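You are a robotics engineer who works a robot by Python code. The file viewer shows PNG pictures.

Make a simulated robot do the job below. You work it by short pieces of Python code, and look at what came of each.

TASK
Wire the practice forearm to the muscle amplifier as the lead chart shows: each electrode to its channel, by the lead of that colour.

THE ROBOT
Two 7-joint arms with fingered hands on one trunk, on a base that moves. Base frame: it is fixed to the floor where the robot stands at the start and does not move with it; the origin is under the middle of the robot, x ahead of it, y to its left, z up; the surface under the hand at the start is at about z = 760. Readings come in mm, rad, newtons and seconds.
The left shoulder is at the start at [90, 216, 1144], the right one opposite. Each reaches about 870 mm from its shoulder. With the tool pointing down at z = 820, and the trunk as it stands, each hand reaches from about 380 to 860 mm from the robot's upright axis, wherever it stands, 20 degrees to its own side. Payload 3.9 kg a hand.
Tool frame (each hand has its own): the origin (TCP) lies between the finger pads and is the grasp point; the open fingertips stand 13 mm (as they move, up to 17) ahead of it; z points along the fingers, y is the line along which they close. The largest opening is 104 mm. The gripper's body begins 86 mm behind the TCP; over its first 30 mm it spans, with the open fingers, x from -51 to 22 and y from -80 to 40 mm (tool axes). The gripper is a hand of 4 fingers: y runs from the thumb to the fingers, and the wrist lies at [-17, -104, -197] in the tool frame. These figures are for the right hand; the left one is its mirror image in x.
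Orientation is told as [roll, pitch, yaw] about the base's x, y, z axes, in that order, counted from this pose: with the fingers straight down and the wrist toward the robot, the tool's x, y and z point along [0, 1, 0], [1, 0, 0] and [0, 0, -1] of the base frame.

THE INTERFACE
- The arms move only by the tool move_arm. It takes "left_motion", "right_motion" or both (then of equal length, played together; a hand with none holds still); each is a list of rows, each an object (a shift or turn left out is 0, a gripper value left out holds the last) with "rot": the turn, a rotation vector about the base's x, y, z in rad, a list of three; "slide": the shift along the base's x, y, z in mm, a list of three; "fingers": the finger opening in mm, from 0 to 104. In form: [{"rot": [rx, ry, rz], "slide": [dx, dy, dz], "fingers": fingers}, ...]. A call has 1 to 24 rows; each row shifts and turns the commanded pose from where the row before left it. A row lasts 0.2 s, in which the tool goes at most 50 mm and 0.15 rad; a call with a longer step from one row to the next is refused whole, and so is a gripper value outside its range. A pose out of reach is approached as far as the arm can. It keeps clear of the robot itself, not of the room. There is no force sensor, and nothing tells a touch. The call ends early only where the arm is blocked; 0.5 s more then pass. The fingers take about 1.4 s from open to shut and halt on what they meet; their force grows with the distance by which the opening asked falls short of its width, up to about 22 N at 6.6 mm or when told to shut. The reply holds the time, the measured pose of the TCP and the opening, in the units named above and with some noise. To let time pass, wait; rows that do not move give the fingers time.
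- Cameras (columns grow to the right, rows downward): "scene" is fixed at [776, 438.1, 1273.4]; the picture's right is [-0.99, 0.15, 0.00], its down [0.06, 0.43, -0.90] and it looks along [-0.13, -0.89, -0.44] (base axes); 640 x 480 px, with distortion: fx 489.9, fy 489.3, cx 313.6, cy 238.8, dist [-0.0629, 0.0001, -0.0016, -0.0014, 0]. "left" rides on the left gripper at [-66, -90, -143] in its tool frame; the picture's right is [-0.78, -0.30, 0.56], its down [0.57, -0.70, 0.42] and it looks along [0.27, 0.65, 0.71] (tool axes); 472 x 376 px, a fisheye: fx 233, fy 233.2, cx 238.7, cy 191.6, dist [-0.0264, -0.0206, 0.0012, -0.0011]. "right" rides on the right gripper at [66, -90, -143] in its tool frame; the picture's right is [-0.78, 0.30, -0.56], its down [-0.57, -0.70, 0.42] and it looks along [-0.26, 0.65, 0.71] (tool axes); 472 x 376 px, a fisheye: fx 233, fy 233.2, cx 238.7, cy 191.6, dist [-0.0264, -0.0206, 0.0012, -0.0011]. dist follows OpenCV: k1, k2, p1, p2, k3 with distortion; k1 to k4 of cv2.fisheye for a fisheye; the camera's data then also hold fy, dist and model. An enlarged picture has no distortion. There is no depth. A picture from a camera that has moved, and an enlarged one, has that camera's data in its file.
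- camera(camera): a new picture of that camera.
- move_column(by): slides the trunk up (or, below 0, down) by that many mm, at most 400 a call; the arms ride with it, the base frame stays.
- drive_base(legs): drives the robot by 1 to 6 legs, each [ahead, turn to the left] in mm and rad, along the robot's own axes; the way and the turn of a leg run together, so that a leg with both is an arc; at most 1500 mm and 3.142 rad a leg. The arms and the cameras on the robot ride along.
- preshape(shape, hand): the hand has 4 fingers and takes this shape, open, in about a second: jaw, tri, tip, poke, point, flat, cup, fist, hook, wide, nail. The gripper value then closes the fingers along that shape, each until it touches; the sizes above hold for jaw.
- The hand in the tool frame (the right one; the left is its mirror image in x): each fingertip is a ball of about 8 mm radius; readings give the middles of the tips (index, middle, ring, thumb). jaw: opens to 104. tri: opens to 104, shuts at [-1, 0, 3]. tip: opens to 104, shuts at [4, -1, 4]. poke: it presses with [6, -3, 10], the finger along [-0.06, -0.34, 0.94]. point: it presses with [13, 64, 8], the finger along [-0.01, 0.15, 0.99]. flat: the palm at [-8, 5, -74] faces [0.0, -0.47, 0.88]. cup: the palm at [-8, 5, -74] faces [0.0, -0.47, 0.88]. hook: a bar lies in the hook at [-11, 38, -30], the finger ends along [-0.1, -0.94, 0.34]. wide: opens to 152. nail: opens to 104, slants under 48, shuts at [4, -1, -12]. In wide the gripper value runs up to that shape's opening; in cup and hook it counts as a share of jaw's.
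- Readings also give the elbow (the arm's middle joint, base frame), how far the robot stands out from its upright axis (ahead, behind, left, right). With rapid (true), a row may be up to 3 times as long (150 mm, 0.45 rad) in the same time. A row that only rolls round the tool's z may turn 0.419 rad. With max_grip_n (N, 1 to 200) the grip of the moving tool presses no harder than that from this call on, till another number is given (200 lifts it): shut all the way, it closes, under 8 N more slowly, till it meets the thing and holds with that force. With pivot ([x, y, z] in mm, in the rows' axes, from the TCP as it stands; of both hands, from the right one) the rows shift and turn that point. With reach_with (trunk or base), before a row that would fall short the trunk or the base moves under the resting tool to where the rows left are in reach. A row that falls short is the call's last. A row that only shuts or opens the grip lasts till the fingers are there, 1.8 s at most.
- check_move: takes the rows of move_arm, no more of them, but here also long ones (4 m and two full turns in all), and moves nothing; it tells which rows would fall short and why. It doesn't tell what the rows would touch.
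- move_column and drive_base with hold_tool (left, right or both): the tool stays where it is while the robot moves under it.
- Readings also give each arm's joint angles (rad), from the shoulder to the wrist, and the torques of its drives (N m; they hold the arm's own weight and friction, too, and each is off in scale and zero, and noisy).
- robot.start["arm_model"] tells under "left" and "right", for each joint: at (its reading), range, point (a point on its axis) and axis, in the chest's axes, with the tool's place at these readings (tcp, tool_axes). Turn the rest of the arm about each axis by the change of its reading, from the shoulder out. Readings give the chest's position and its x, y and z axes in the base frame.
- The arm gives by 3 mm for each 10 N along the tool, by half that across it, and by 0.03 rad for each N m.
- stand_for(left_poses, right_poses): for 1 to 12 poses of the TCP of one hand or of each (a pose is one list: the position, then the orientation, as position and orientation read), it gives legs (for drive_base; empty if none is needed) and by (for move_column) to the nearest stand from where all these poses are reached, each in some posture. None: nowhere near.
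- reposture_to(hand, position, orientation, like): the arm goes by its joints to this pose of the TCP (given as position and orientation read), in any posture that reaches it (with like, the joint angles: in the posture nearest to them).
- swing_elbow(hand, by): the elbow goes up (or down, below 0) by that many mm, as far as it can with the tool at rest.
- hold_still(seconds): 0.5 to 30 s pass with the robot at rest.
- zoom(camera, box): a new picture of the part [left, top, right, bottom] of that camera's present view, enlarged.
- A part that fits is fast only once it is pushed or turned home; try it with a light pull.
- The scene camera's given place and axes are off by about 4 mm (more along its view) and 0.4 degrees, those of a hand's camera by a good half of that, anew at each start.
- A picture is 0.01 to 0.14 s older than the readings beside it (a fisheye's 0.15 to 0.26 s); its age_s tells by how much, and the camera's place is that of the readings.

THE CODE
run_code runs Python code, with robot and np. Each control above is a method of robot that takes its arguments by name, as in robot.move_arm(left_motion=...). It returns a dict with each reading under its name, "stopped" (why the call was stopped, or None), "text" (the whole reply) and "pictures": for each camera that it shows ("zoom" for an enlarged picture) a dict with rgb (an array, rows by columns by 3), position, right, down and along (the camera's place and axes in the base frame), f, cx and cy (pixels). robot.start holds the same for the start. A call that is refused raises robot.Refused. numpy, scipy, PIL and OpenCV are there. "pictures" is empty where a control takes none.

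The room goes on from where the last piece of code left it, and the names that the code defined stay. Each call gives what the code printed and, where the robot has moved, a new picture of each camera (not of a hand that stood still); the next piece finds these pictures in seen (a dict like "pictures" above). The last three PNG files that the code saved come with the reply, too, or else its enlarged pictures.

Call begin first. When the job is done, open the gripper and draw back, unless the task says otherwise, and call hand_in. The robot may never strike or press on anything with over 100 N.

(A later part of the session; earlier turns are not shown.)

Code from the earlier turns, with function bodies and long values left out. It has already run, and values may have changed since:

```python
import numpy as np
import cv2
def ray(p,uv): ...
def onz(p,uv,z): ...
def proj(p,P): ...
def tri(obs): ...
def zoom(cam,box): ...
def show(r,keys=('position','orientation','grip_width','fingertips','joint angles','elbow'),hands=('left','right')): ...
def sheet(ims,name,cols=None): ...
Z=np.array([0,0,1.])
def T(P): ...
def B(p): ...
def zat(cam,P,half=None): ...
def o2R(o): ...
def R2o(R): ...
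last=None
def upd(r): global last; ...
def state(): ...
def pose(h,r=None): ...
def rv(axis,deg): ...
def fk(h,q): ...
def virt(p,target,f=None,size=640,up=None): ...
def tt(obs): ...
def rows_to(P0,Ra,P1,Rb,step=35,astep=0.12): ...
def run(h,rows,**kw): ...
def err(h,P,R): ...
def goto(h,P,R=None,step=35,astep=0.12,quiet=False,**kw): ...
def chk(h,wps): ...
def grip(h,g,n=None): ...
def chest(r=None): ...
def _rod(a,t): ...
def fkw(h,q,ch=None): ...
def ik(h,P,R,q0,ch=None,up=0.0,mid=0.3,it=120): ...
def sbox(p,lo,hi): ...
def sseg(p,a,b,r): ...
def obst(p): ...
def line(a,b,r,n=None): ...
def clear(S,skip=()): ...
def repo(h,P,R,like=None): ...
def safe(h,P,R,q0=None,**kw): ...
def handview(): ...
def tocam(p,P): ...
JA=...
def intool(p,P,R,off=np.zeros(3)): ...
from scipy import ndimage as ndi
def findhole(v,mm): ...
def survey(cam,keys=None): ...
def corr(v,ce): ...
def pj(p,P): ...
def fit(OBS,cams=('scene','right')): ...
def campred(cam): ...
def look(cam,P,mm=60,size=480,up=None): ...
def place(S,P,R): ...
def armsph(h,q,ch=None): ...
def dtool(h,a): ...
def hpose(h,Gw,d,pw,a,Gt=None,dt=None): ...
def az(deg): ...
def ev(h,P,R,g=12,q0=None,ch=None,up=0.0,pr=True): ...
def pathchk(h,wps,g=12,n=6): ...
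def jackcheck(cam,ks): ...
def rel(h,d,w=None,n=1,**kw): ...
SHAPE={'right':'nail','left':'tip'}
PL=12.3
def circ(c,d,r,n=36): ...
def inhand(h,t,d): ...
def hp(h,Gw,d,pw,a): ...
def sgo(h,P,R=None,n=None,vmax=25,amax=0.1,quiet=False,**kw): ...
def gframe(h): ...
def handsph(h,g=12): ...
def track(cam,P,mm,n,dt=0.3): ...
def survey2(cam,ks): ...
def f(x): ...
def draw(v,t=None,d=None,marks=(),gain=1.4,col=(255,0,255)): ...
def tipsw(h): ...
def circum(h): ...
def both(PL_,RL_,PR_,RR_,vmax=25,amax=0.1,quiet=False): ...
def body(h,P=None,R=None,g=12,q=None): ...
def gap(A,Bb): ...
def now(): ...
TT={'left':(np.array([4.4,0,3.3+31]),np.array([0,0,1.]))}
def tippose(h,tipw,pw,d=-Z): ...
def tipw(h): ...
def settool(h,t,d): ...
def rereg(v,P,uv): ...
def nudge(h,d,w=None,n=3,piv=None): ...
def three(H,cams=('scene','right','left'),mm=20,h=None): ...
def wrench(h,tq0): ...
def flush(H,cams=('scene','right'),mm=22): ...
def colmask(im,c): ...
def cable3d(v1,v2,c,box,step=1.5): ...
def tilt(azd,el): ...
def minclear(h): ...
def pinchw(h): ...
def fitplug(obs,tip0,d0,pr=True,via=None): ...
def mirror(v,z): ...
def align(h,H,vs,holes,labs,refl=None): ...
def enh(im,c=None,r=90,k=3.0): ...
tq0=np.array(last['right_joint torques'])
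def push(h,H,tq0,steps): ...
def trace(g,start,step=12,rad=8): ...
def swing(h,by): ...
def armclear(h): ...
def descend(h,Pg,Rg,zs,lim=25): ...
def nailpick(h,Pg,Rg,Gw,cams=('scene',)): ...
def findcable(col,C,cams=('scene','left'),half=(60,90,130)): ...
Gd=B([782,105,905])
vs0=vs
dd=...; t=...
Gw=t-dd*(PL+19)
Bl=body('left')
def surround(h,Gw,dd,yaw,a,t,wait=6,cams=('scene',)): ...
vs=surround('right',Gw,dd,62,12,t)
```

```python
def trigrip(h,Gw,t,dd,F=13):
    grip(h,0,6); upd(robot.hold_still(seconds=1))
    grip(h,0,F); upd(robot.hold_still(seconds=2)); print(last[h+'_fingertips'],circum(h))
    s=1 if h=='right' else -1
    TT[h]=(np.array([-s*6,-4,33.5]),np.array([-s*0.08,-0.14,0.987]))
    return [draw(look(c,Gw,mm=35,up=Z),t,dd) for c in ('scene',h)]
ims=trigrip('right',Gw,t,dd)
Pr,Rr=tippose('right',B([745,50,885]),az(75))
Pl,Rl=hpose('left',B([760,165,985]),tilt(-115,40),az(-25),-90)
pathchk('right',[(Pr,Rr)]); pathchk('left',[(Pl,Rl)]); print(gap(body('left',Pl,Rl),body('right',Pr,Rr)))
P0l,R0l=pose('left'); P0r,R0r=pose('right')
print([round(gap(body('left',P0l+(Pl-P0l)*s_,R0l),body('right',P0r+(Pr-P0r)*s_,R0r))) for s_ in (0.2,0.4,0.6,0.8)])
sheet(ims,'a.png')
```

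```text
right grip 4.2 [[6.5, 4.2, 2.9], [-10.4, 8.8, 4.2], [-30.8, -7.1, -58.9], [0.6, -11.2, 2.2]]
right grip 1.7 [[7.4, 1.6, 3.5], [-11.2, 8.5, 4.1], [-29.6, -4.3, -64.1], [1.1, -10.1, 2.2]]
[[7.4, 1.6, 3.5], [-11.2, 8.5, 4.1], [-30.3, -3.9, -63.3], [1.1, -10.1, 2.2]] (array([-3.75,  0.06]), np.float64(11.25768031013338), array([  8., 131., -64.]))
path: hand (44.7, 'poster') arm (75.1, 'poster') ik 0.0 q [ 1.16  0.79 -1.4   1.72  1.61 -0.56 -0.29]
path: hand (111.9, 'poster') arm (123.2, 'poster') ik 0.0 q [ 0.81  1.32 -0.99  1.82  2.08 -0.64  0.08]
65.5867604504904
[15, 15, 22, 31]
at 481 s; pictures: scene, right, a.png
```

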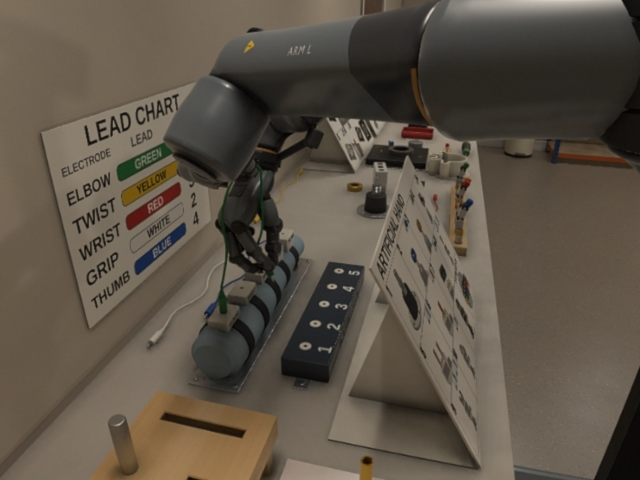

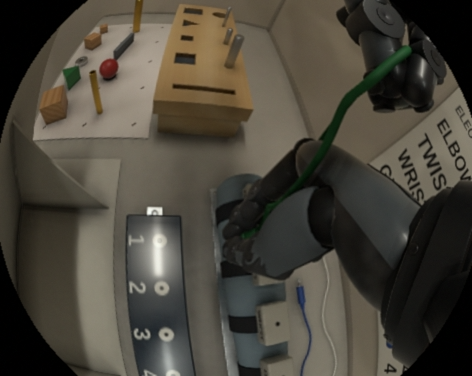

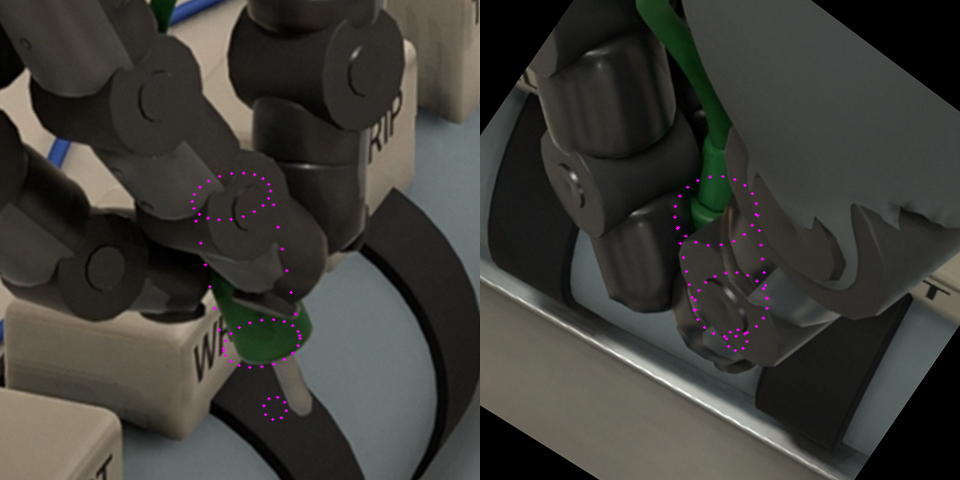

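```python
both(Pl,Rl,Pr,Rr,vmax=12)
Pl,Rl=hpose('left',B([752,160,935]),tilt(-125,25),az(-35),-90)
pathchk('left',[(Pl,Rl)]); print(gap(body('left',Pl,Rl),body('right')))
sgo('left',Pl,Rl,vmax=12); state(); now()
C=B([760,100,930]); sheet([look(c,C,mm=120,up=Z) for c in ('scene','left','right')],'a.png')
```

```text
left at [760.43 167.41 988.8 ] err [-1.15 -0.4  -0.12] 0.29 elbow [ 423.06  476.66 1251.  ] q [0.904, 1.33, -1.107, 1.801, 2.169, -0.6, 0.028]
right at [740.92  50.2  919.6 ] err [ 0.72 -0.11 -0.5 ] 0.17 elbow [ 542.39 -348.76 1221.2 ] q [1.21, 0.785, -1.466, 1.71, 1.648, -0.506, -0.29]
path: hand (71.1, 'elec') arm (89.5, 'poster') ik 0.0 q [ 0.91  1.26 -1.18  1.84  1.81 -0.6   0.05]
49.50803388979244
left at [750.6  160.46 941.1 ] err [ 0.47  0.83 -2.15] 0.63 elbow [ 440.69  463.67 1244.5 ] q [0.965, 1.276, -1.257, 1.857, 1.819, -0.559, 0.058]
left hand [(73.5, 'elec'), (87.2, 'arm')] arm [(89.8, 'poster'), (192.8, 'wood')]
right hand [(42.5, 'poster'), (69.1, 'elec')] arm [(74.4, 'poster'), (178.2, 'gusset')]
between 49
at 486 s; pictures: scene, right, left, a.png
```

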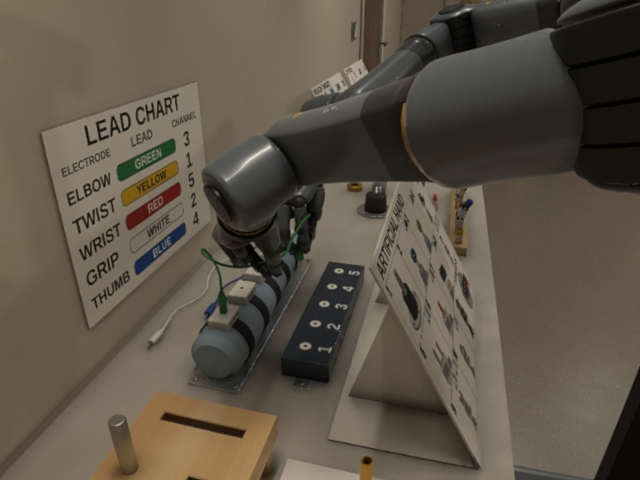

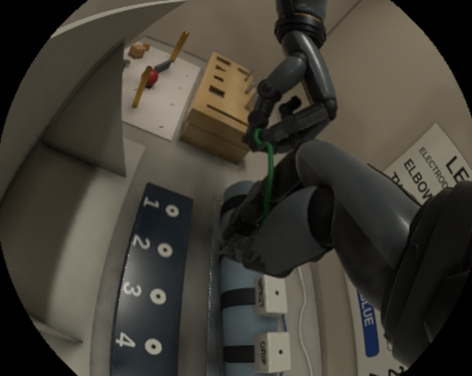

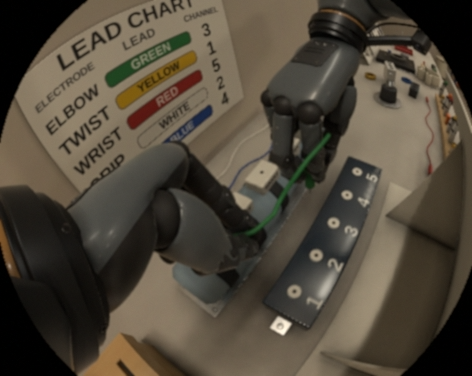

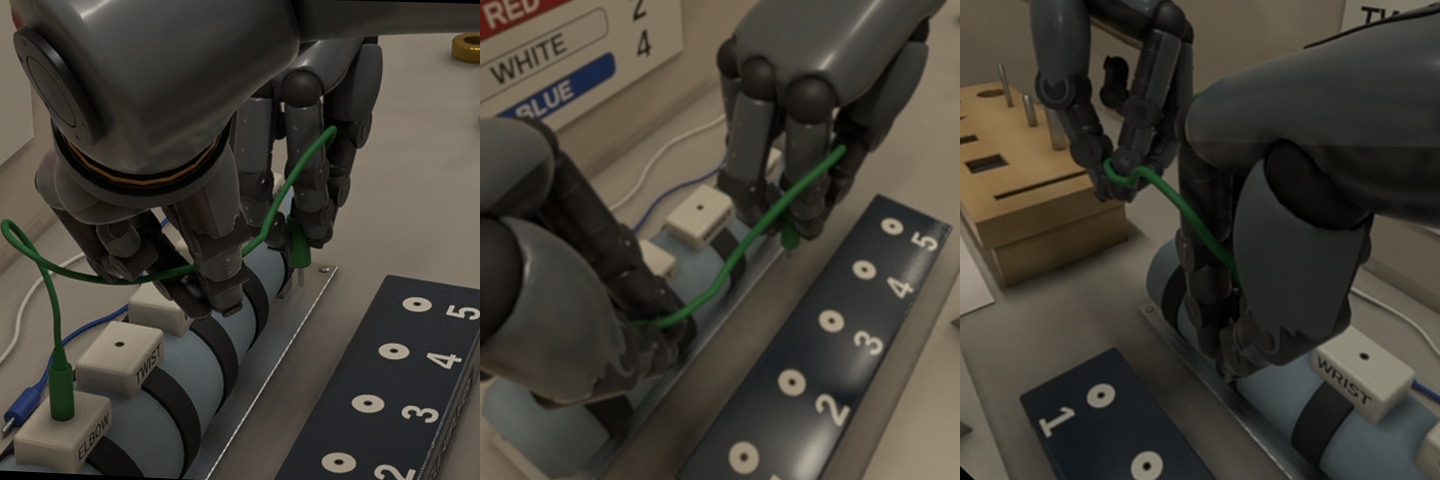

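```python
grip('left',50,200)
P,R=pose('left'); sgo('left',P-R[:,2]*70,vmax=15)
PARKL=hp('left',[800,270,1060],-Z,az(-50),5)
pathchk('left',[PARKL],50); sgo('left',*PARKL)
H=B(JA[3])
Pq,Rq=tippose('right',H+Z*50,az(88)); pathchk('right',[(Pq,Rq)]); sgo('right',Pq,Rq,vmax=12); swing('right',40)
Pq,Rq=tippose('right',H+Z*14,az(88)); pathchk('right',[(Pq,Rq)]); sgo('right',Pq,Rq,vmax=8); state(); now()
vs=three(H,h='right',mm=26)
```

```text
left grip 48.1 [[-10.8, 33.0, 4.0], [10.8, 32.7, 3.4], [29.6, -7.2, -54.7], [0.6, -32.7, 3.4]]
left at [ 767.59  182.91 1003.5 ] err [-0.11  1.24  1.44] 0.0 elbow [ 433.83  468.84 1272.2 ] q [1.058, 1.36, -1.192, 1.841, 1.977, -0.695, 0.0]
path: hand (133.0, 'poster') arm (168.5, 'poster') ik 0.0 q [ 1.09  1.42 -1.05  1.73  1.96 -0.95 -0.4 ]
left at [ 797.5   271.81 1063.8 ] err [ 0.88 -1.21  0.09] 0.32 elbow [ 420.71  474.31 1294.1 ] q [1.108, 1.431, -1.075, 1.735, 1.981, -0.935, -0.41]
path: hand (19.8, 'poster') arm (56.1, 'poster') ik 0.0 q [ 1.05  0.79 -1.32  1.68  1.82 -0.7  -0.72]
right at [707.56  22.73 878.9 ] err [-1.2   0.56  1.03] 0.43 elbow [ 524.81 -360.44 1189.6 ] q [1.084, 0.796, -1.367, 1.681, 1.854, -0.668, -0.735]
right elbow [ 542.97 -347.85 1227.7 ] [1.241, 0.796, -1.552, 1.66, 2.054, -0.557, -0.827] (20.7, 'poster')
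path: hand (20.6, 'poster') arm (41.0, 'poster') ik 0.0 q [ 1.09  0.74 -1.45  1.59  1.93 -0.6  -0.84]
right at [706.4   21.89 844.7 ] err [-0.04  1.4  -0.77] 0.3 elbow [ 541.95 -340.32 1204.5 ] q [1.192, 0.745, -1.562, 1.587, 2.063, -0.541, -0.892]
left hand [(146.4, 'wall'), (164.6, 'wood')] arm [(230.5, 'poster'), (233.0, 'wall')]
right hand [(29.9, 'poster'), (43.9, 'amp')] arm [(48.8, 'poster'), (149.8, 'gusset')]
between 240
at 496 s; pictures: scene, right, left, a.png
```

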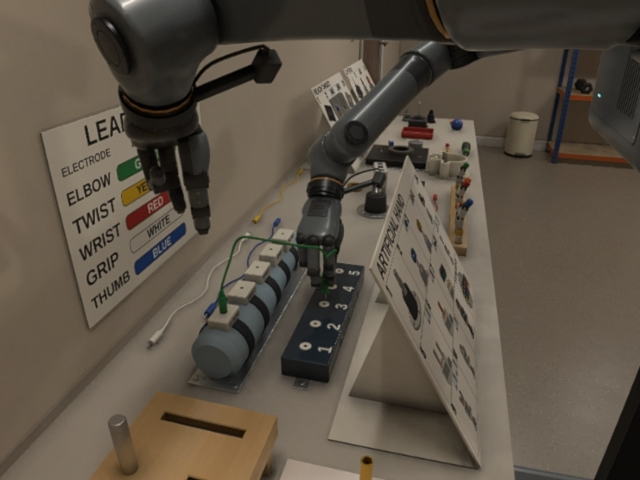

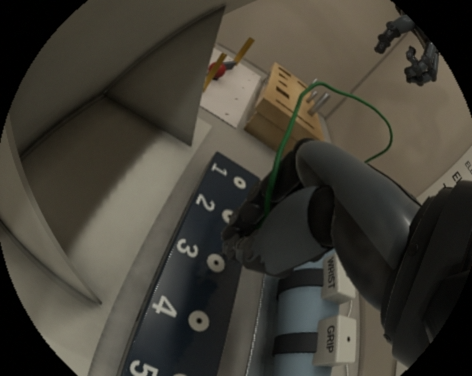

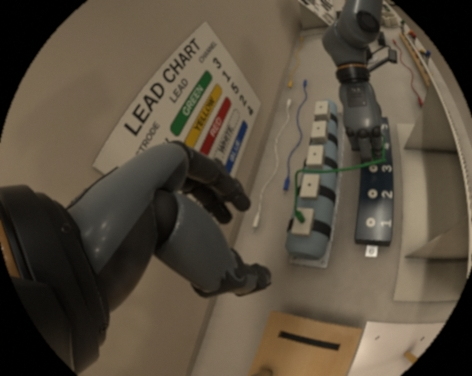

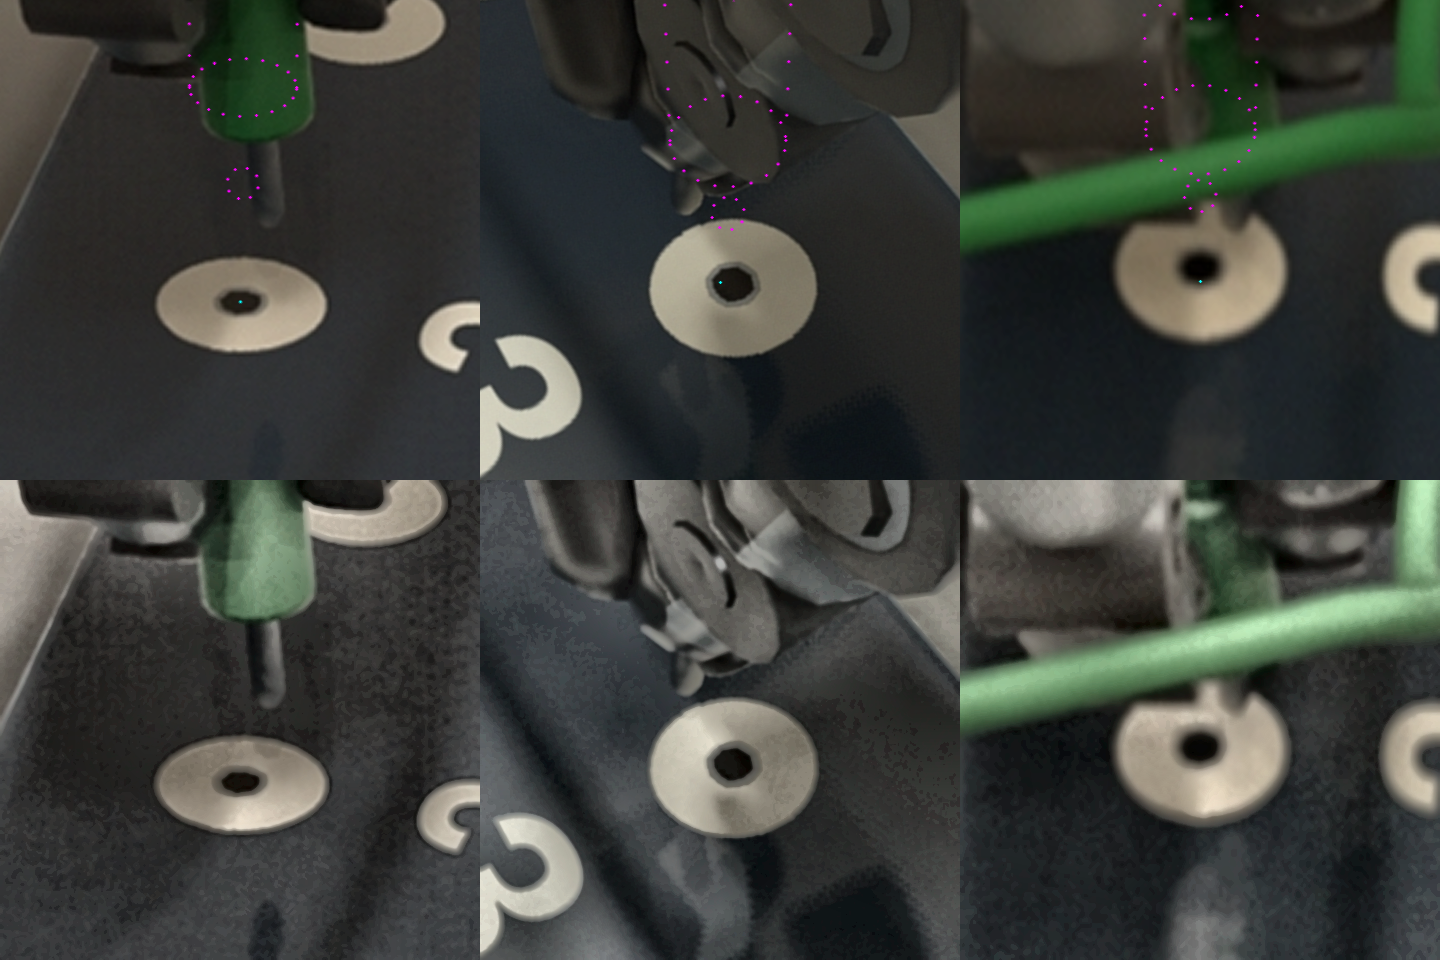

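```python
t,dd=align('right',H,vs,[(241,302),(253,284),(239,268)],[dict(tip=(269,212),face=(259,111),axis=[(252,20)]),dict(tip=(208,201)),dict(tip=(277,218))],[dict(tip=(267,437)),None,None])
for yaw in (88,98,108):
    Pq,Rq=tippose('right',H+Z*5,az(yaw)); print(yaw,end=' '); ev('right',Pq,Rq)
```

```text
fit res [-0.  -0.2  0.  -0.2  0.1  0.2 -0.4 -0.3 -0.2 -0.3  0.1  0.2  0. ] tip [705.74  27.22 810.41] dir [-0.11  0.08 -0.99] pinch from face 18.7
tip-hole [-3.92  3.26 14.58] tilt [-6.35  4.73]
in hand: tip [-1.9   0.5  34.34] dir [ 0.04 -0.06  1.  ]
88 q [ 1.22  0.75 -1.66  1.69  1.69 -0.42 -0.58] e 0.0 hand [(18.1, 'poster'), (33.8, 'amp'), (48.0, 'arm')] arm [(13.2, 'poster'), (110.5, 'gusset')]
98 q [ 1.11  0.71 -1.48  1.59  1.83 -0.65 -0.92] e 0.0 hand [(33.8, 'amp'), (35.6, 'poster'), (51.5, 'arm')] arm [(36.4, 'poster'), (139.2, 'gusset')]
108 q [ 1.07  0.65 -1.37  1.48  1.89 -0.84 -1.15] e 0.0 hand [(33.8, 'amp'), (52.4, 'arm'), (54.7, 'poster')] arm [(46.6, 'poster'), (157.2, 'gusset')]
at 496 s; pictures: none, as the robot has not moved
```

```python
sgo('right',*tippose('right',H+Z*14,az(104)),vmax=8,amax=0.06); state()
sgo('right',*tippose('right',H+Z*5,az(104)),vmax=5); state(); now()
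vs=three(H,h='right',mm=20)
```

```text
right at [707.76  21.29 845.5 ] err [-0.53 -0.49 -1.51] 0.44 elbow [ 546.49 -325.32 1204.2 ] q [1.203, 0.696, -1.532, 1.545, 2.007, -0.691, -1.087]
right at [706.73  21.16 834.6 ] err [ 0.5  -0.36  0.39] 0.24 elbow [ 547.46 -318.34 1201.2 ] q [1.199, 0.677, -1.548, 1.513, 2.033, -0.684, -1.127]
left hand [(146.3, 'wall'), (164.8, 'wood')] arm [(231.1, 'poster'), (233.2, 'wall')]
right hand [(33.0, 'amp'), (47.4, 'poster')] arm [(53.8, 'poster'), (155.5, 'gusset')]
between 236
at 500 s; pictures: scene, right, a.png
```

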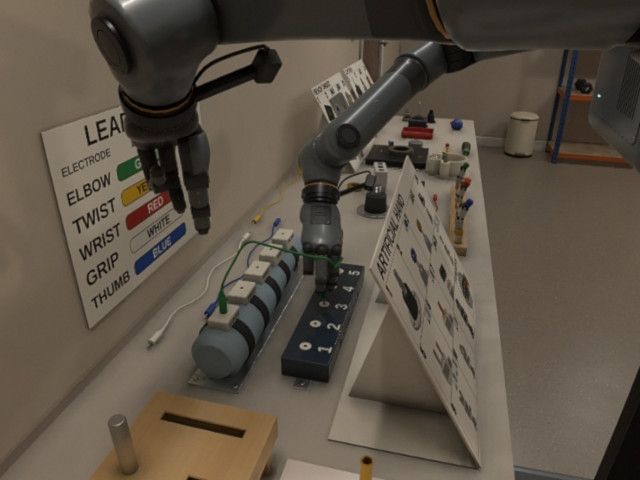

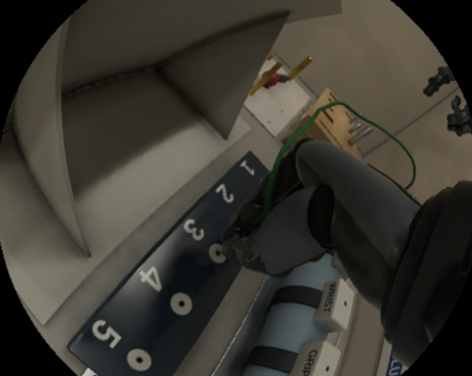

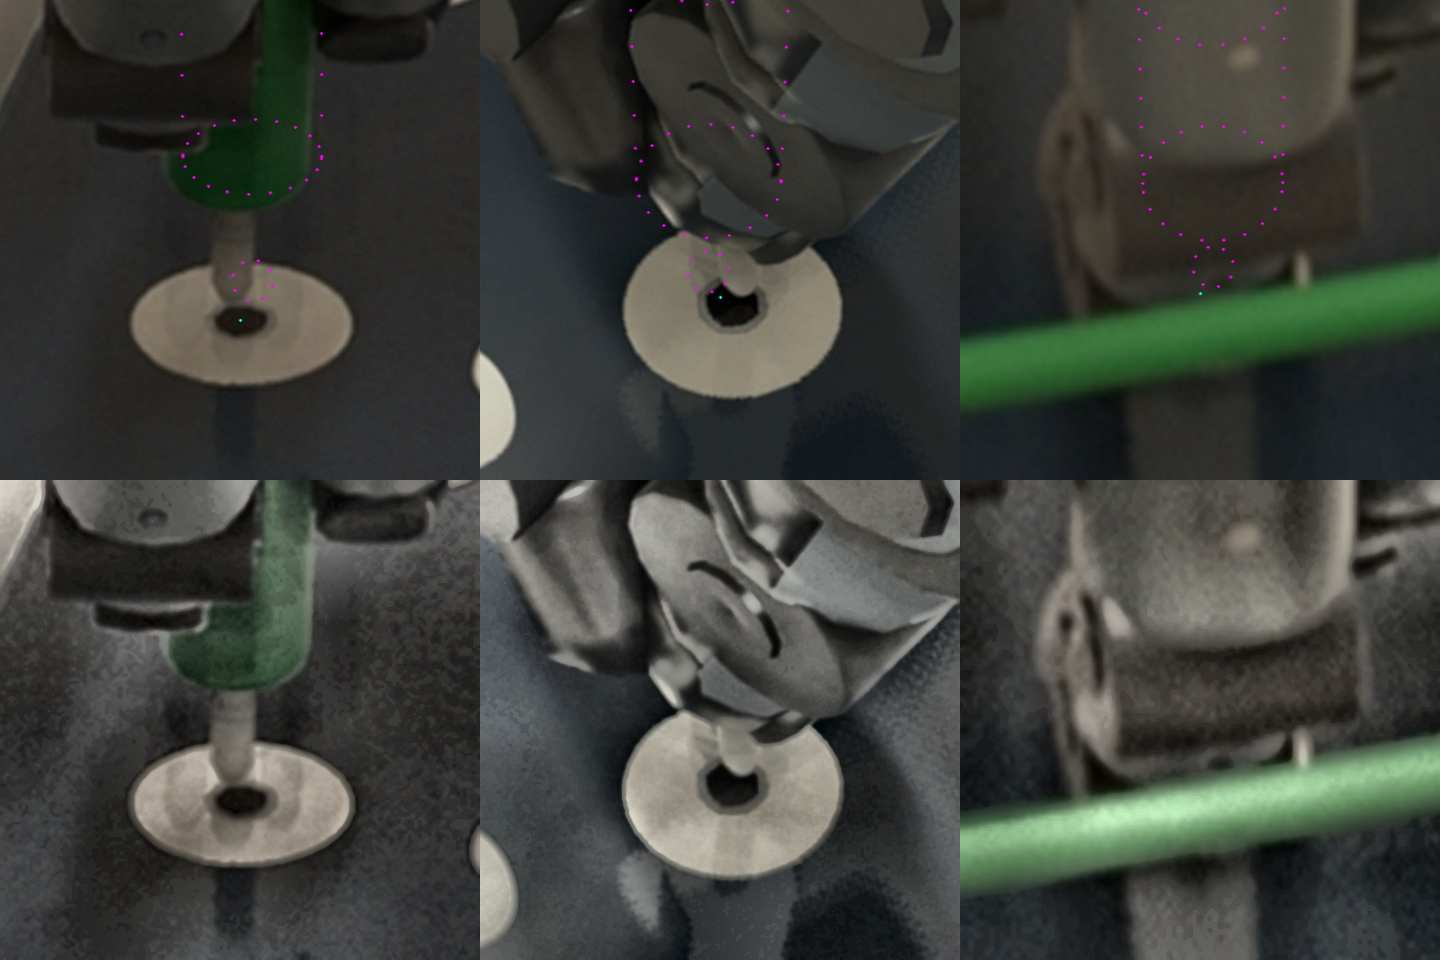

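```python
t,dd=align('right',H,vs,[(241,321),(253,305),None],[dict(tip=(232,286),face=(237,171),axis=[(243,20)]),dict(tip=(259,276)),None])
def enter(h,H,t):
    global tq0
    e=H-t; e[2]=0; nudge(h,e,n=2); tq0=np.array(last[h+'_joint torques'])
    push(h,H,tq0,[(t-H)[2]+3.5])
    return tipw(h)[0][2]-H[2],wrench(h,tq0)[2]
z,F=enter('right',H,t)
ims=flush(H,('scene',))
if z<-1.2 and F<5:
    push('right',H,tq0,[4,4,3,3]); ims+=flush(H,('scene',))
sheet(ims,'a.png')
```

```text
fit res [ 0.   0.2 -0.  -0.3  0.   0.   0.   0.1  0.1] tip [710.36  24.24 799.2 ] dir [ 0.04 -0.01 -1.  ] pinch from face 19.5
tip-hole [0.7  0.28 3.38] tilt [ 2.09 -0.63]
in hand: tip [-3.65  0.25 35.21] dir [-0.   -0.08  1.  ]
moved [-1.07  0.19  0.1 ] asked [-0.7  -0.28  0.  ]
asked 6.876031188330671 tip [ 1.77  1.3  -1.32] F [0.01 0.88 0.54] [[6.8, -0.8, 2.4], [-11.1, 10.5, 5.9], [1.4, -7.6, 2.0]]
asked 4 tip [ 1.93 -0.28 -5.42] F [-0.32 -0.4   3.01] [[6.8, -0.8, 2.4], [-11.1, 10.5, 5.9], [1.4, -7.6, 2.0]]
asked 4 tip [ 1.41  0.42 -6.8 ] F [-0.02 -0.49  6.04] [[6.8, -0.8, 2.4], [-11.1, 10.1, 6.6], [1.4, -7.6, 2.0]]
asked 3 tip [ 1.19  0.43 -8.36] F [ 0.19 -1.    8.32] [[6.8, -0.8, 2.4], [-10.6, 10.3, 4.8], [1.4, -7.6, 2.0]]
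asked 3 tip [ 1.27  0.25 -9.76] F [-0.52 -2.68 12.22] [[6.8, -0.8, 2.4], [-10.6, 10.3, 4.8], [1.4, -7.6, 2.0]]
at 510 s; pictures: scene, right, a.png
```

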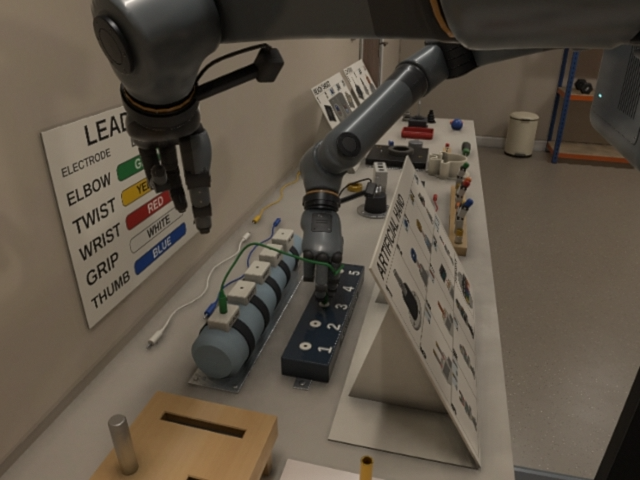

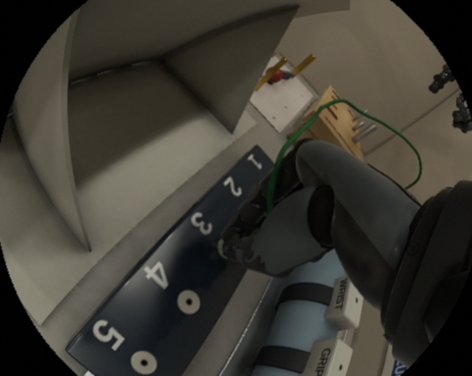

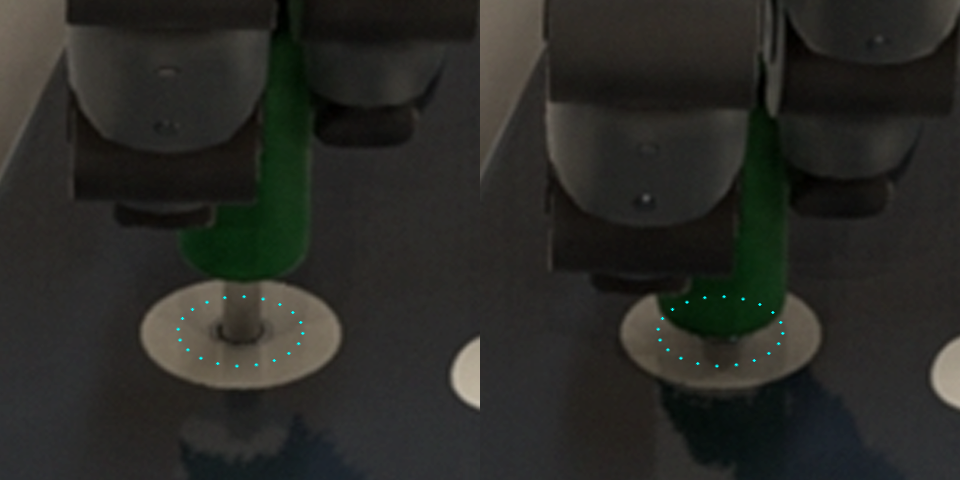

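```python
push('right',H,tq0,[3]); ims=flush(H,('scene',)); push('right',H,tq0,[2.5]); ims+=flush(H,('scene',)); sheet(ims,'a.png')
```

```text
asked 3 tip [  1.78  -1.17 -13.96] F [-0.08 -3.07 11.47] [[6.8, -0.8, 2.4], [-10.6, 10.3, 4.8], [1.4, -7.6, 2.0]]
asked 2.5 tip [  1.92  -0.11 -14.68] F [-0.08 -3.7  14.2 ] [[6.8, -0.8, 2.4], [-10.6, 10.3, 4.8], [1.0, -9.2, 1.8]]
at 512 s; pictures: scene, right, a.png
```

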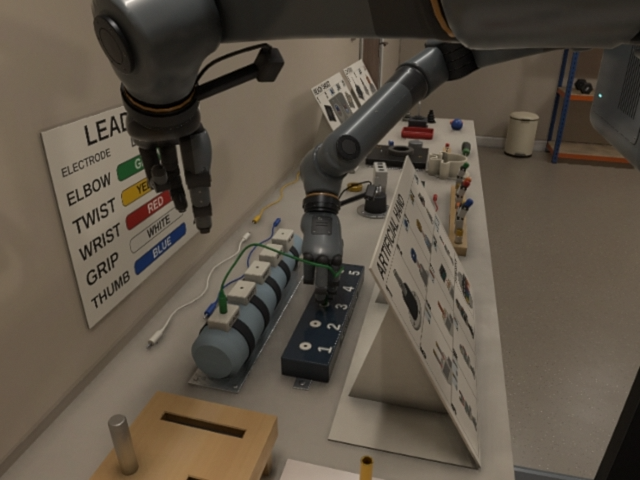

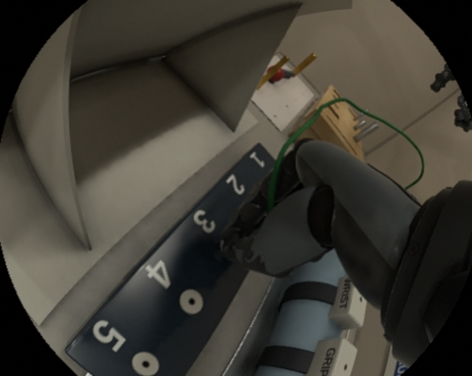

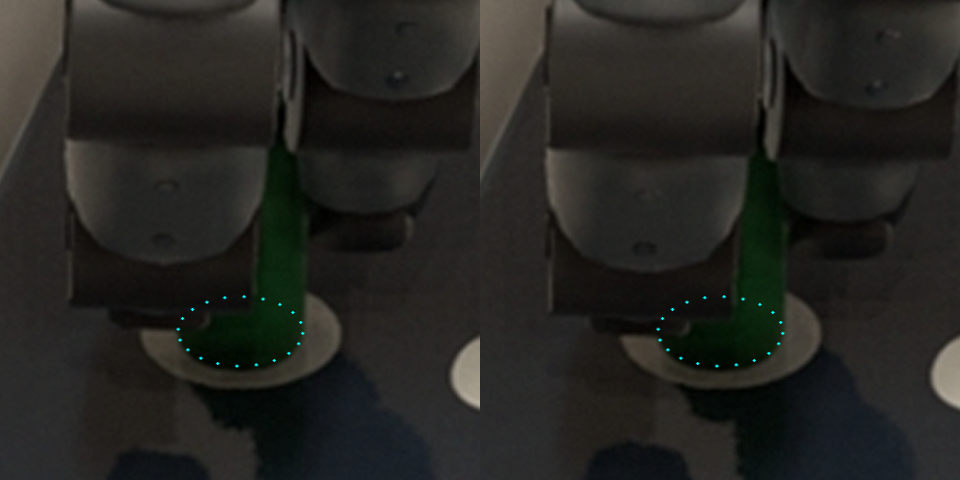

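```python
def letgo(h,H,relieve=9,up=35,cams=('scene','left','right')):
    push(h,H,tq0,[-relieve]); grip(h,28,200)
    P,R=pose(h); sgo(h,P+Z*up,vmax=8); print(minclear(h))
    sheet([draw(look(c,H+Z*60,mm=100,up=Z)) for c in cams],'a.png')
letgo('right',H)
```

```text
asked -9 tip [  2.39  -0.11 -13.3 ] F [ 2.18 -1.47 -0.79] [[6.8, -0.8, 2.4], [-10.6, 10.3, 4.8], [0.8, -8.6, 3.2]]
right grip 30.1 [[9.3, 21.8, 4.0], [-10.4, 22.3, 3.6], [-30.6, -7.3, -54.3], [0.3, -23.1, 2.3]]
right at [706.49  20.94 853.5 ] err [-0.76 -0.01 -0.1 ] 0.0 elbow [ 547.77 -330.22 1212.1 ] q [1.23, 0.712, -1.548, 1.571, 2.025, -0.688, -1.087]
(38.2, 'poster')
at 518 s; pictures: scene, right, a.png
```

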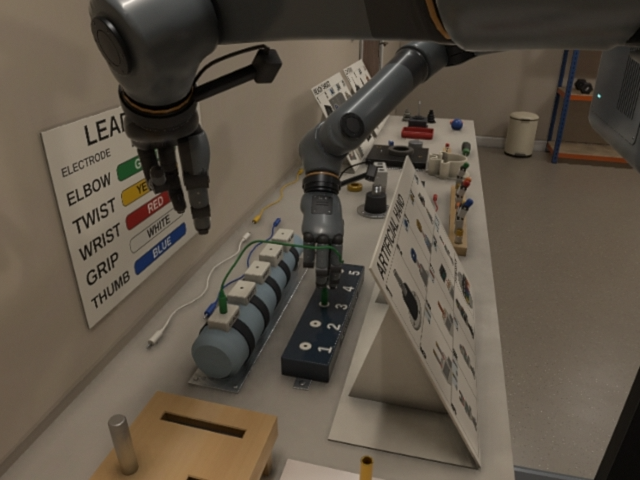

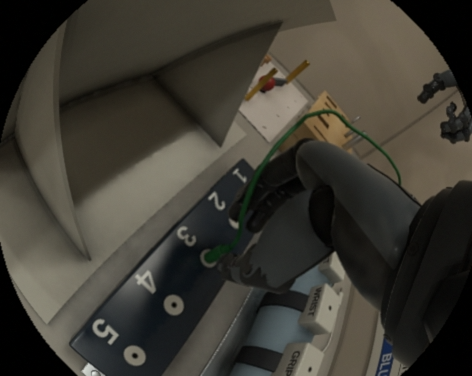

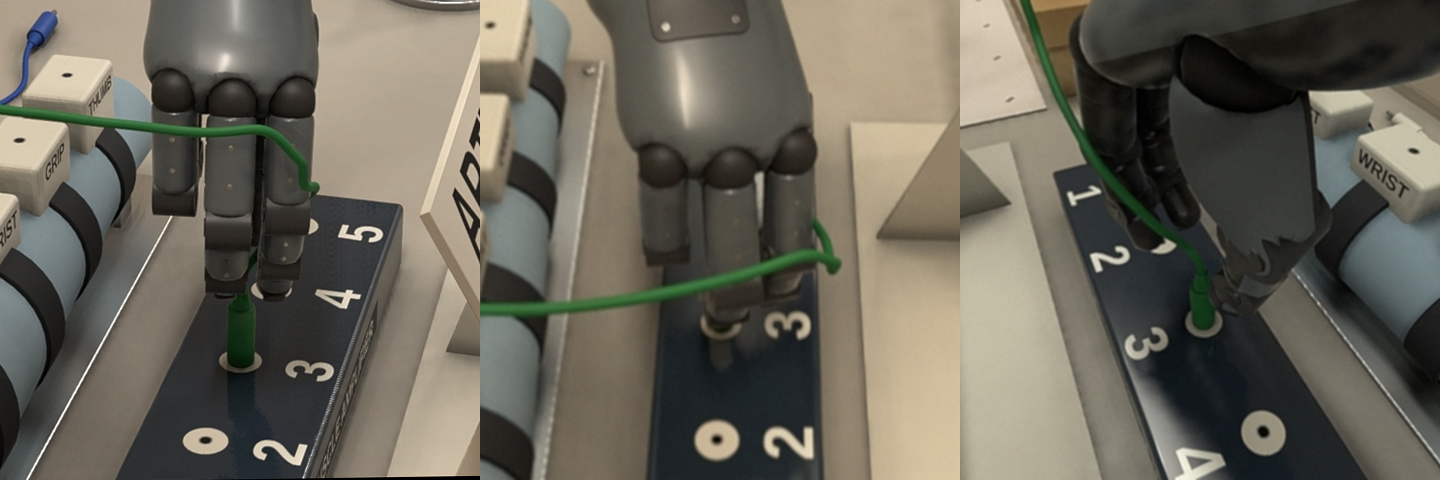

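```python
P,R=pose('right'); sgo('right',P+B([25,-5,30]),vmax=8); sgo('right',P+B([35,-30,70]),vmax=12); sgo('right',P+B([40,-160,130])); state()
C=B([770,90,880]); vs=[look(c,C,mm=140,up=Z,size=560) for c in ('scene','left','right')]
sheet(vs,'a.png'); sheet(flush(H,('scene',))+flush(B(JA['ELBOW']),('scene',)),'b.png')
```

```text
right at [730.55  15.7  884.4 ] err [ 0.94  0.25 -0.9 ] 0.0 elbow [ 551.39 -328.52 1222.4 ] q [1.253, 0.719, -1.48, 1.517, 2.063, -0.782, -1.114]
right at [742.88  -8.59 922.8 ] err [-1.39 -0.46  0.7 ] 0.0 elbow [ 545.04 -345.85 1243.4 ] q [1.29, 0.806, -1.447, 1.555, 2.117, -0.85, -1.131]
right at [ 745.74 -139.88  982.  ] err [0.75 0.82 1.5 ] 0.13 elbow [ 495.4  -422.68 1275.2 ] q [1.25, 1.138, -1.325, 1.651, 2.248, -1.063, -1.302]
at 524 s; pictures: scene, right, a.png, b.png
```

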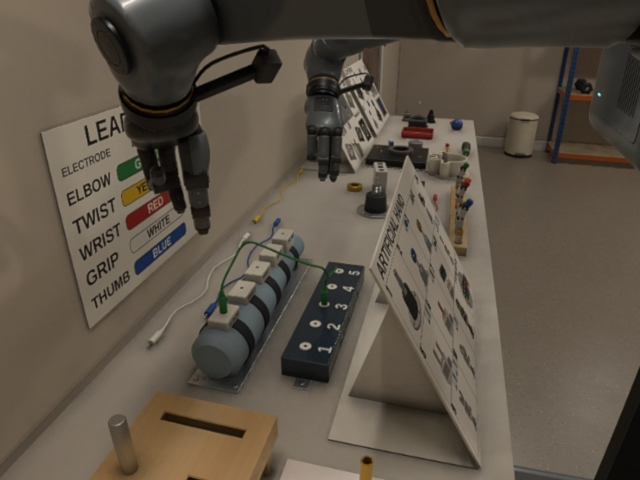

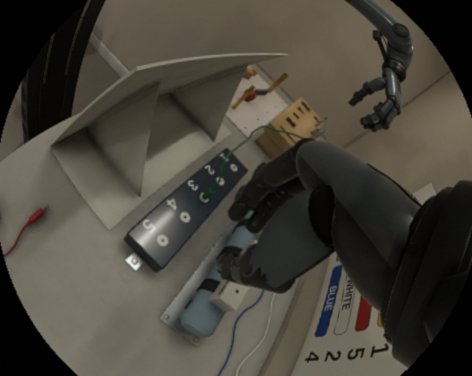

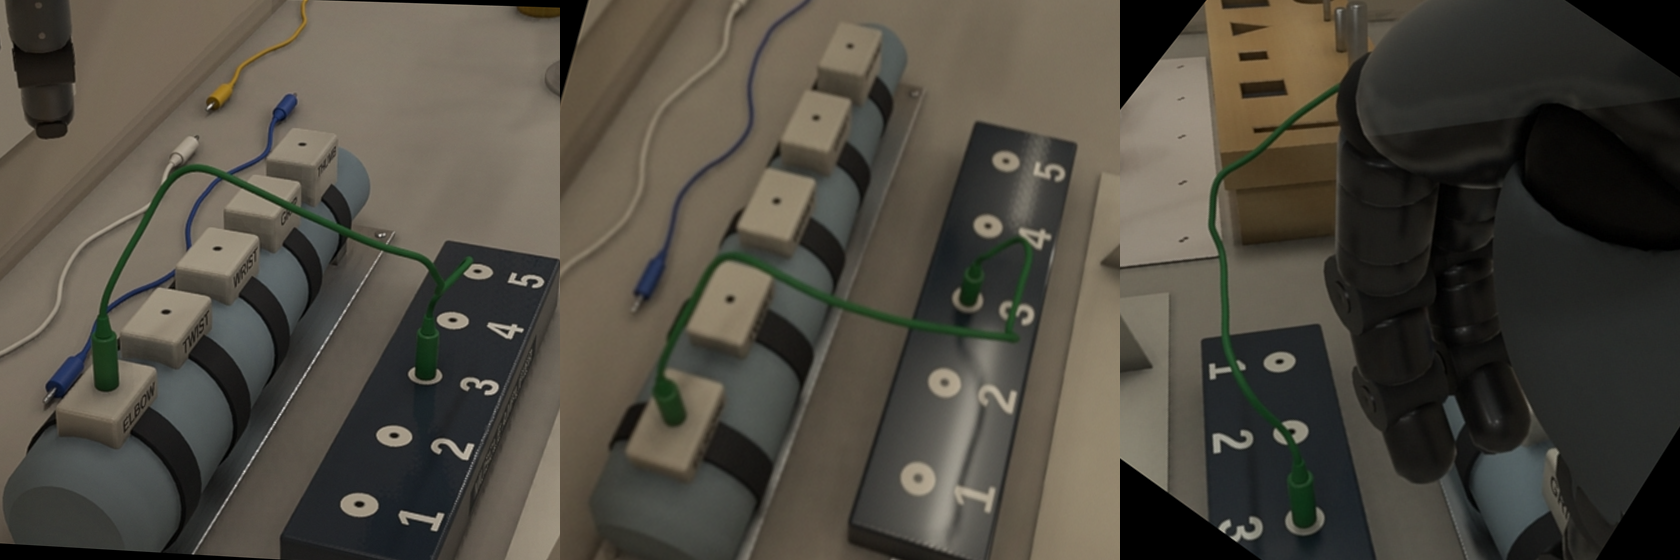

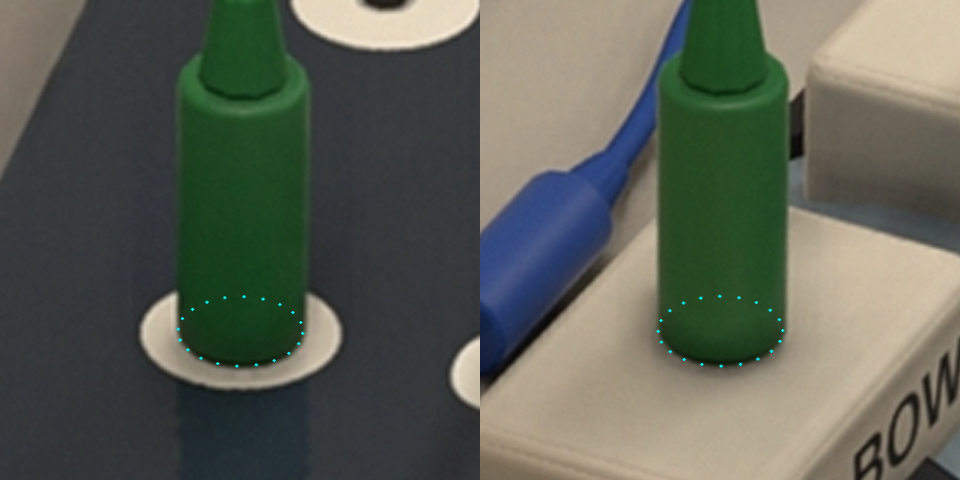

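```python
upd(robot.preshape(shape='nail',hand='right')); SHAPE['right']='nail'; grip('right',40,200)
def pts3(pairs,v1,v2):
    for a,b in pairs: 
        X,e=tri([(v1,a),(v2,b)]); print(T(X).round(),e.round(1)[0])
def colmask(im,c):
    hsv=cv2.cvtColor(cv2.GaussianBlur(im,(0,0),0.8),cv2.COLOR_RGB2HSV).astype(int); h,s,v=hsv[...,0],hsv[...,1],hsv[...,2]
    if c=='green': m=(h>35)&(h<85)&(s>70)&(v>25)
    elif c=='blue': m=(h>100)&(h<135)&(s>70)&(v>45)
    elif c=='red': m=((h<8)|(h>170))&(s>110)&(v>35)
    elif c=='yellow': m=(h>15)&(h<30)&(s>130)&(v>50)
    else: m=(v.astype(np.float32)-cv2.medianBlur(v.astype(np.uint8),41)>10)&(s<75)
    return ndi.binary_dilation(m,iterations=2)
g=cable3d(vs[0],vs[1],'green',[(660,860),(0,200),(830,1000)],2)
for u0 in range(680,830,10):
    m=(abs(g[:,0]-u0)<2)&(g[:,1]>55)&(g[:,2]>860)
    if m.any(): print(u0,np.median(g[m],0),np.ptp(g[m],axis=0))
pts3([((195,167),(165,257)),((428,258),(455,338)),((470,260),(463,240))],vs[0],vs[1])
```

```text
right grip 39.4 [[10.4, 26.1, -12.2], [-10.9, -4.3, -46.6], [-30.6, -7.3, -54.3], [-0.2, -28.7, -13.1]]
680 [680. 112. 907.] [0 6 8]
690 [690.  98. 880.] [ 0 50 74]
700 [700. 130. 932.] [ 0 52 78]
710 [710.  94. 912.] [ 0 76 52]
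720 [720. 140. 944.] [ 0 14 16]
730 [730. 146. 950.] [ 0 14 14]
740 [740. 148. 954.] [ 0 14 14]
750 [750. 150. 958.] [ 0 12 12]
760 [760. 152. 962.] [ 0  8 10]
770 [770. 150. 966.] [ 0  8 10]
780 [780. 149. 967.] [ 0 12 12]
790 [790. 146. 966.] [ 0 10  8]
800 [800. 156. 960.] [ 0 58 18]
810 [810. 170. 937.] [ 0 58 54]
820 [820. 178. 898.] [ 0 46 62]
[792. 149. 967.] 3.6
[684. 128. 930.] 1.0
[687.  35. 878.] 0.8
at 527 s; pictures: scene, right
```

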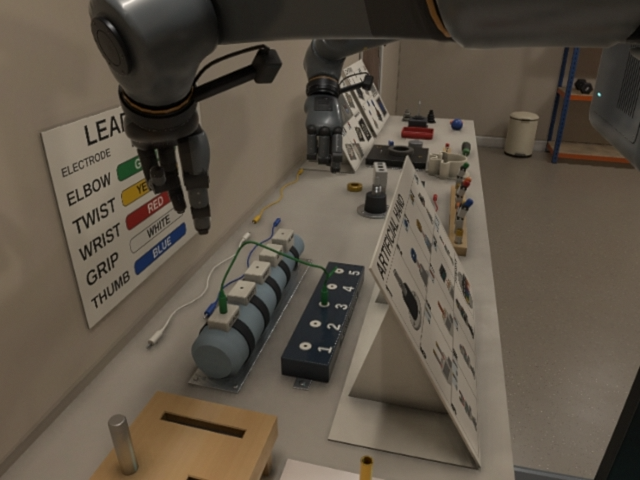

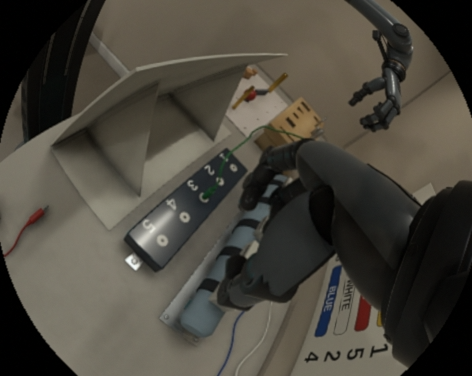

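```python
Pl,Rl=hp('left',[735,144,940],-Z,az(-80),0)
grip('left',40,200)
pathchk('left',[(Pl+Z*60,Rl),(Pl,Rl)],40)
sgo('left',Pl+Z*60,Rl); sgo('left',Pl,Rl,vmax=10); print(minclear('left'))
grip('left',0,4)
a0=look('left',B([735,144,945]),mm=70,up=Z)
P1,R1=hp('left',[820,80,925],-Z,az(-75),0); P2,R2=hp('left',[872,68,872],-Z,az(-65),0)
pathchk('left',[(P1,R1),(P2,R2)]); print(gap(body('left',P2,R2),body('right')))
sgo('left',P1,R1,vmax=12); state()
C=B([790,90,890]); sheet([a0]+[look(c,C,mm=130,up=Z) for c in ('scene','left')],'a.png')
```

```text
left grip 39.1 [[-9.2, 26.4, 3.7], [10.9, 27.4, 3.8], [29.9, -6.6, -55.3], [-0.4, -25.8, 2.0]]
path: hand (66.4, 'poster') arm (111.3, 'poster') ik 0.0 q [ 0.94  1.18 -1.11  1.88  1.78 -0.87 -0.69]
left at [ 733.89  144.8  1006.  ] err [-0.34  0.47 -2.2 ] 0.39 elbow [ 454.04  457.42 1266.2 ] q [1.127, 1.285, -1.159, 1.943, 1.923, -0.909, -0.66]
left at [733.29 146.17 942.  ] err [ 0.27 -0.9   1.8 ] 0.34 elbow [ 457.01  449.44 1236.5 ] q [1.035, 1.218, -1.206, 1.894, 1.84, -0.824, -0.695]
(64.9, 'poster')
left grip 0.1 [[-7.2, 2.2, 3.9], [10.5, 0.7, 5.0], [29.7, -7.1, -54.4], [-0.1, -8.4, 3.7]]
path: hand (26.5, 'elec') arm (68.2, 'poster') ik 0.0 q [ 1.09  0.64 -1.2   1.18  1.64 -0.79 -0.57]
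162.02393487087687
left at [817.75  79.45 929.4 ] err [ 0.71  1.69 -0.6 ] 0.25 elbow [ 524.8   377.89 1213.  ] q [1.164, 0.88, -1.264, 1.51, 1.792, -0.833, -0.632]
at 539 s; pictures: scene, left, a.png
```

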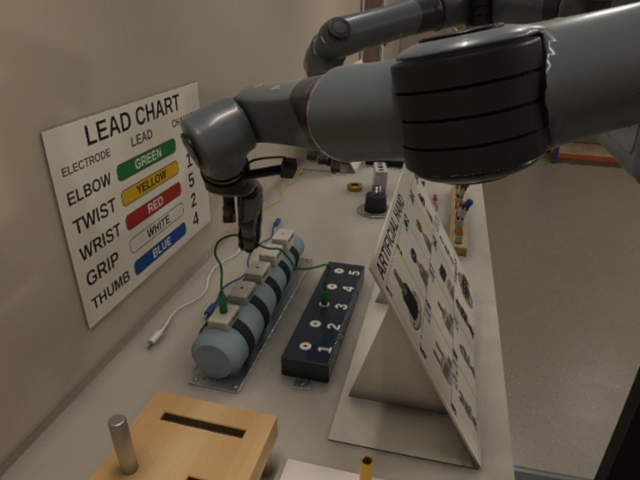

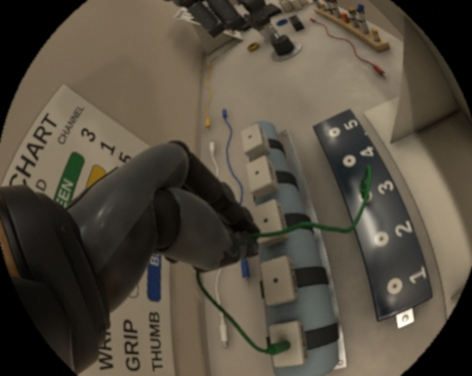

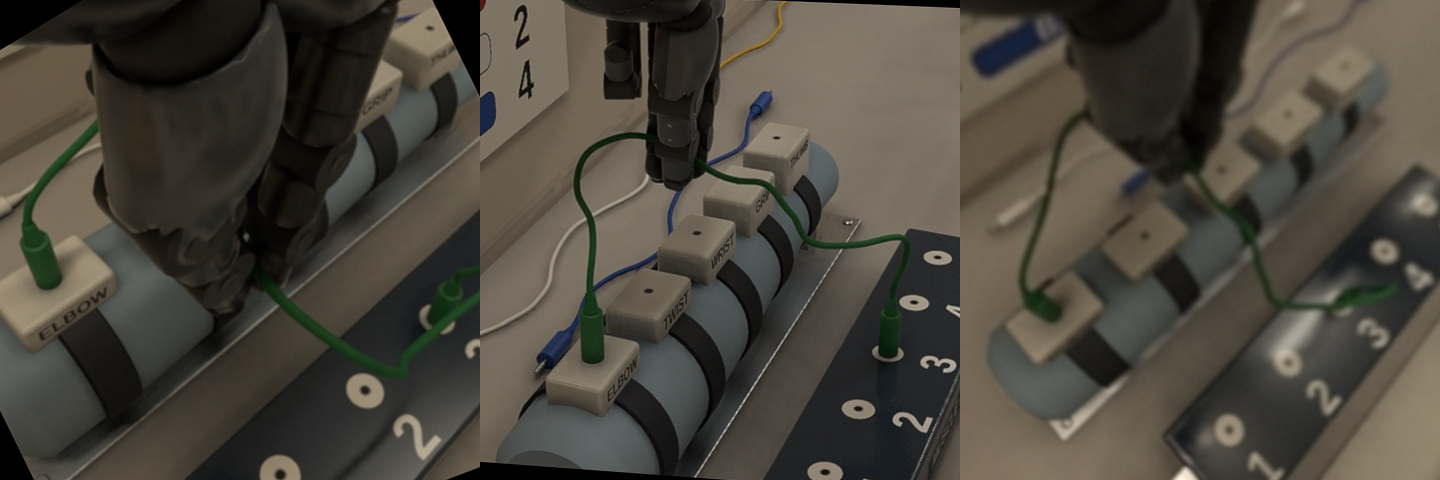

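```python
P2,R2=hp('left',[884,70,848],-Z,az(-62),0)
pathchk('left',[(P2+Z*35,R2),(P2,R2)])
sgo('left',P2+Z*35,R2,vmax=10); sgo('left',P2,R2,vmax=8); print(minclear('left'))
grip('left',30,200); sgo('left',P2+Z*40,vmax=8); state()
sheet([look(c,C,mm=130,up=Z) for c in ('scene','left')],'a.png')
```

```text
path: hand (23.9, 'elec') arm (55.5, 'poster') ik 0.0 q [ 1.09  0.56 -1.2   1.05  1.64 -0.76 -0.59]
left at [883.31  71.51 886.5 ] err [-1.08 -0.74  0.3 ] 0.35 elbow [ 545.92  318.79 1185.1 ] q [1.168, 0.653, -1.283, 1.155, 1.717, -0.756, -0.532]
left at [881.48  71.68 853.2 ] err [ 0.75 -0.92 -1.4 ] 0.41 elbow [ 542.59  312.19 1168.  ] q [1.122, 0.599, -1.285, 1.087, 1.695, -0.712, -0.567]
(23.3, 'elec')
left grip 28.2 [[-9.0, 21.6, 4.6], [11.6, 23.4, 3.2], [29.9, -7.5, -54.0], [0.3, -23.6, 3.4]]
left at [882.06  70.63 890.9 ] err [0.18 0.13 0.9 ] 0.16 elbow [ 546.62  324.89 1189.9 ] q [1.173, 0.668, -1.297, 1.187, 1.698, -0.737, -0.494]
at 547 s; pictures: scene, left, a.png
```

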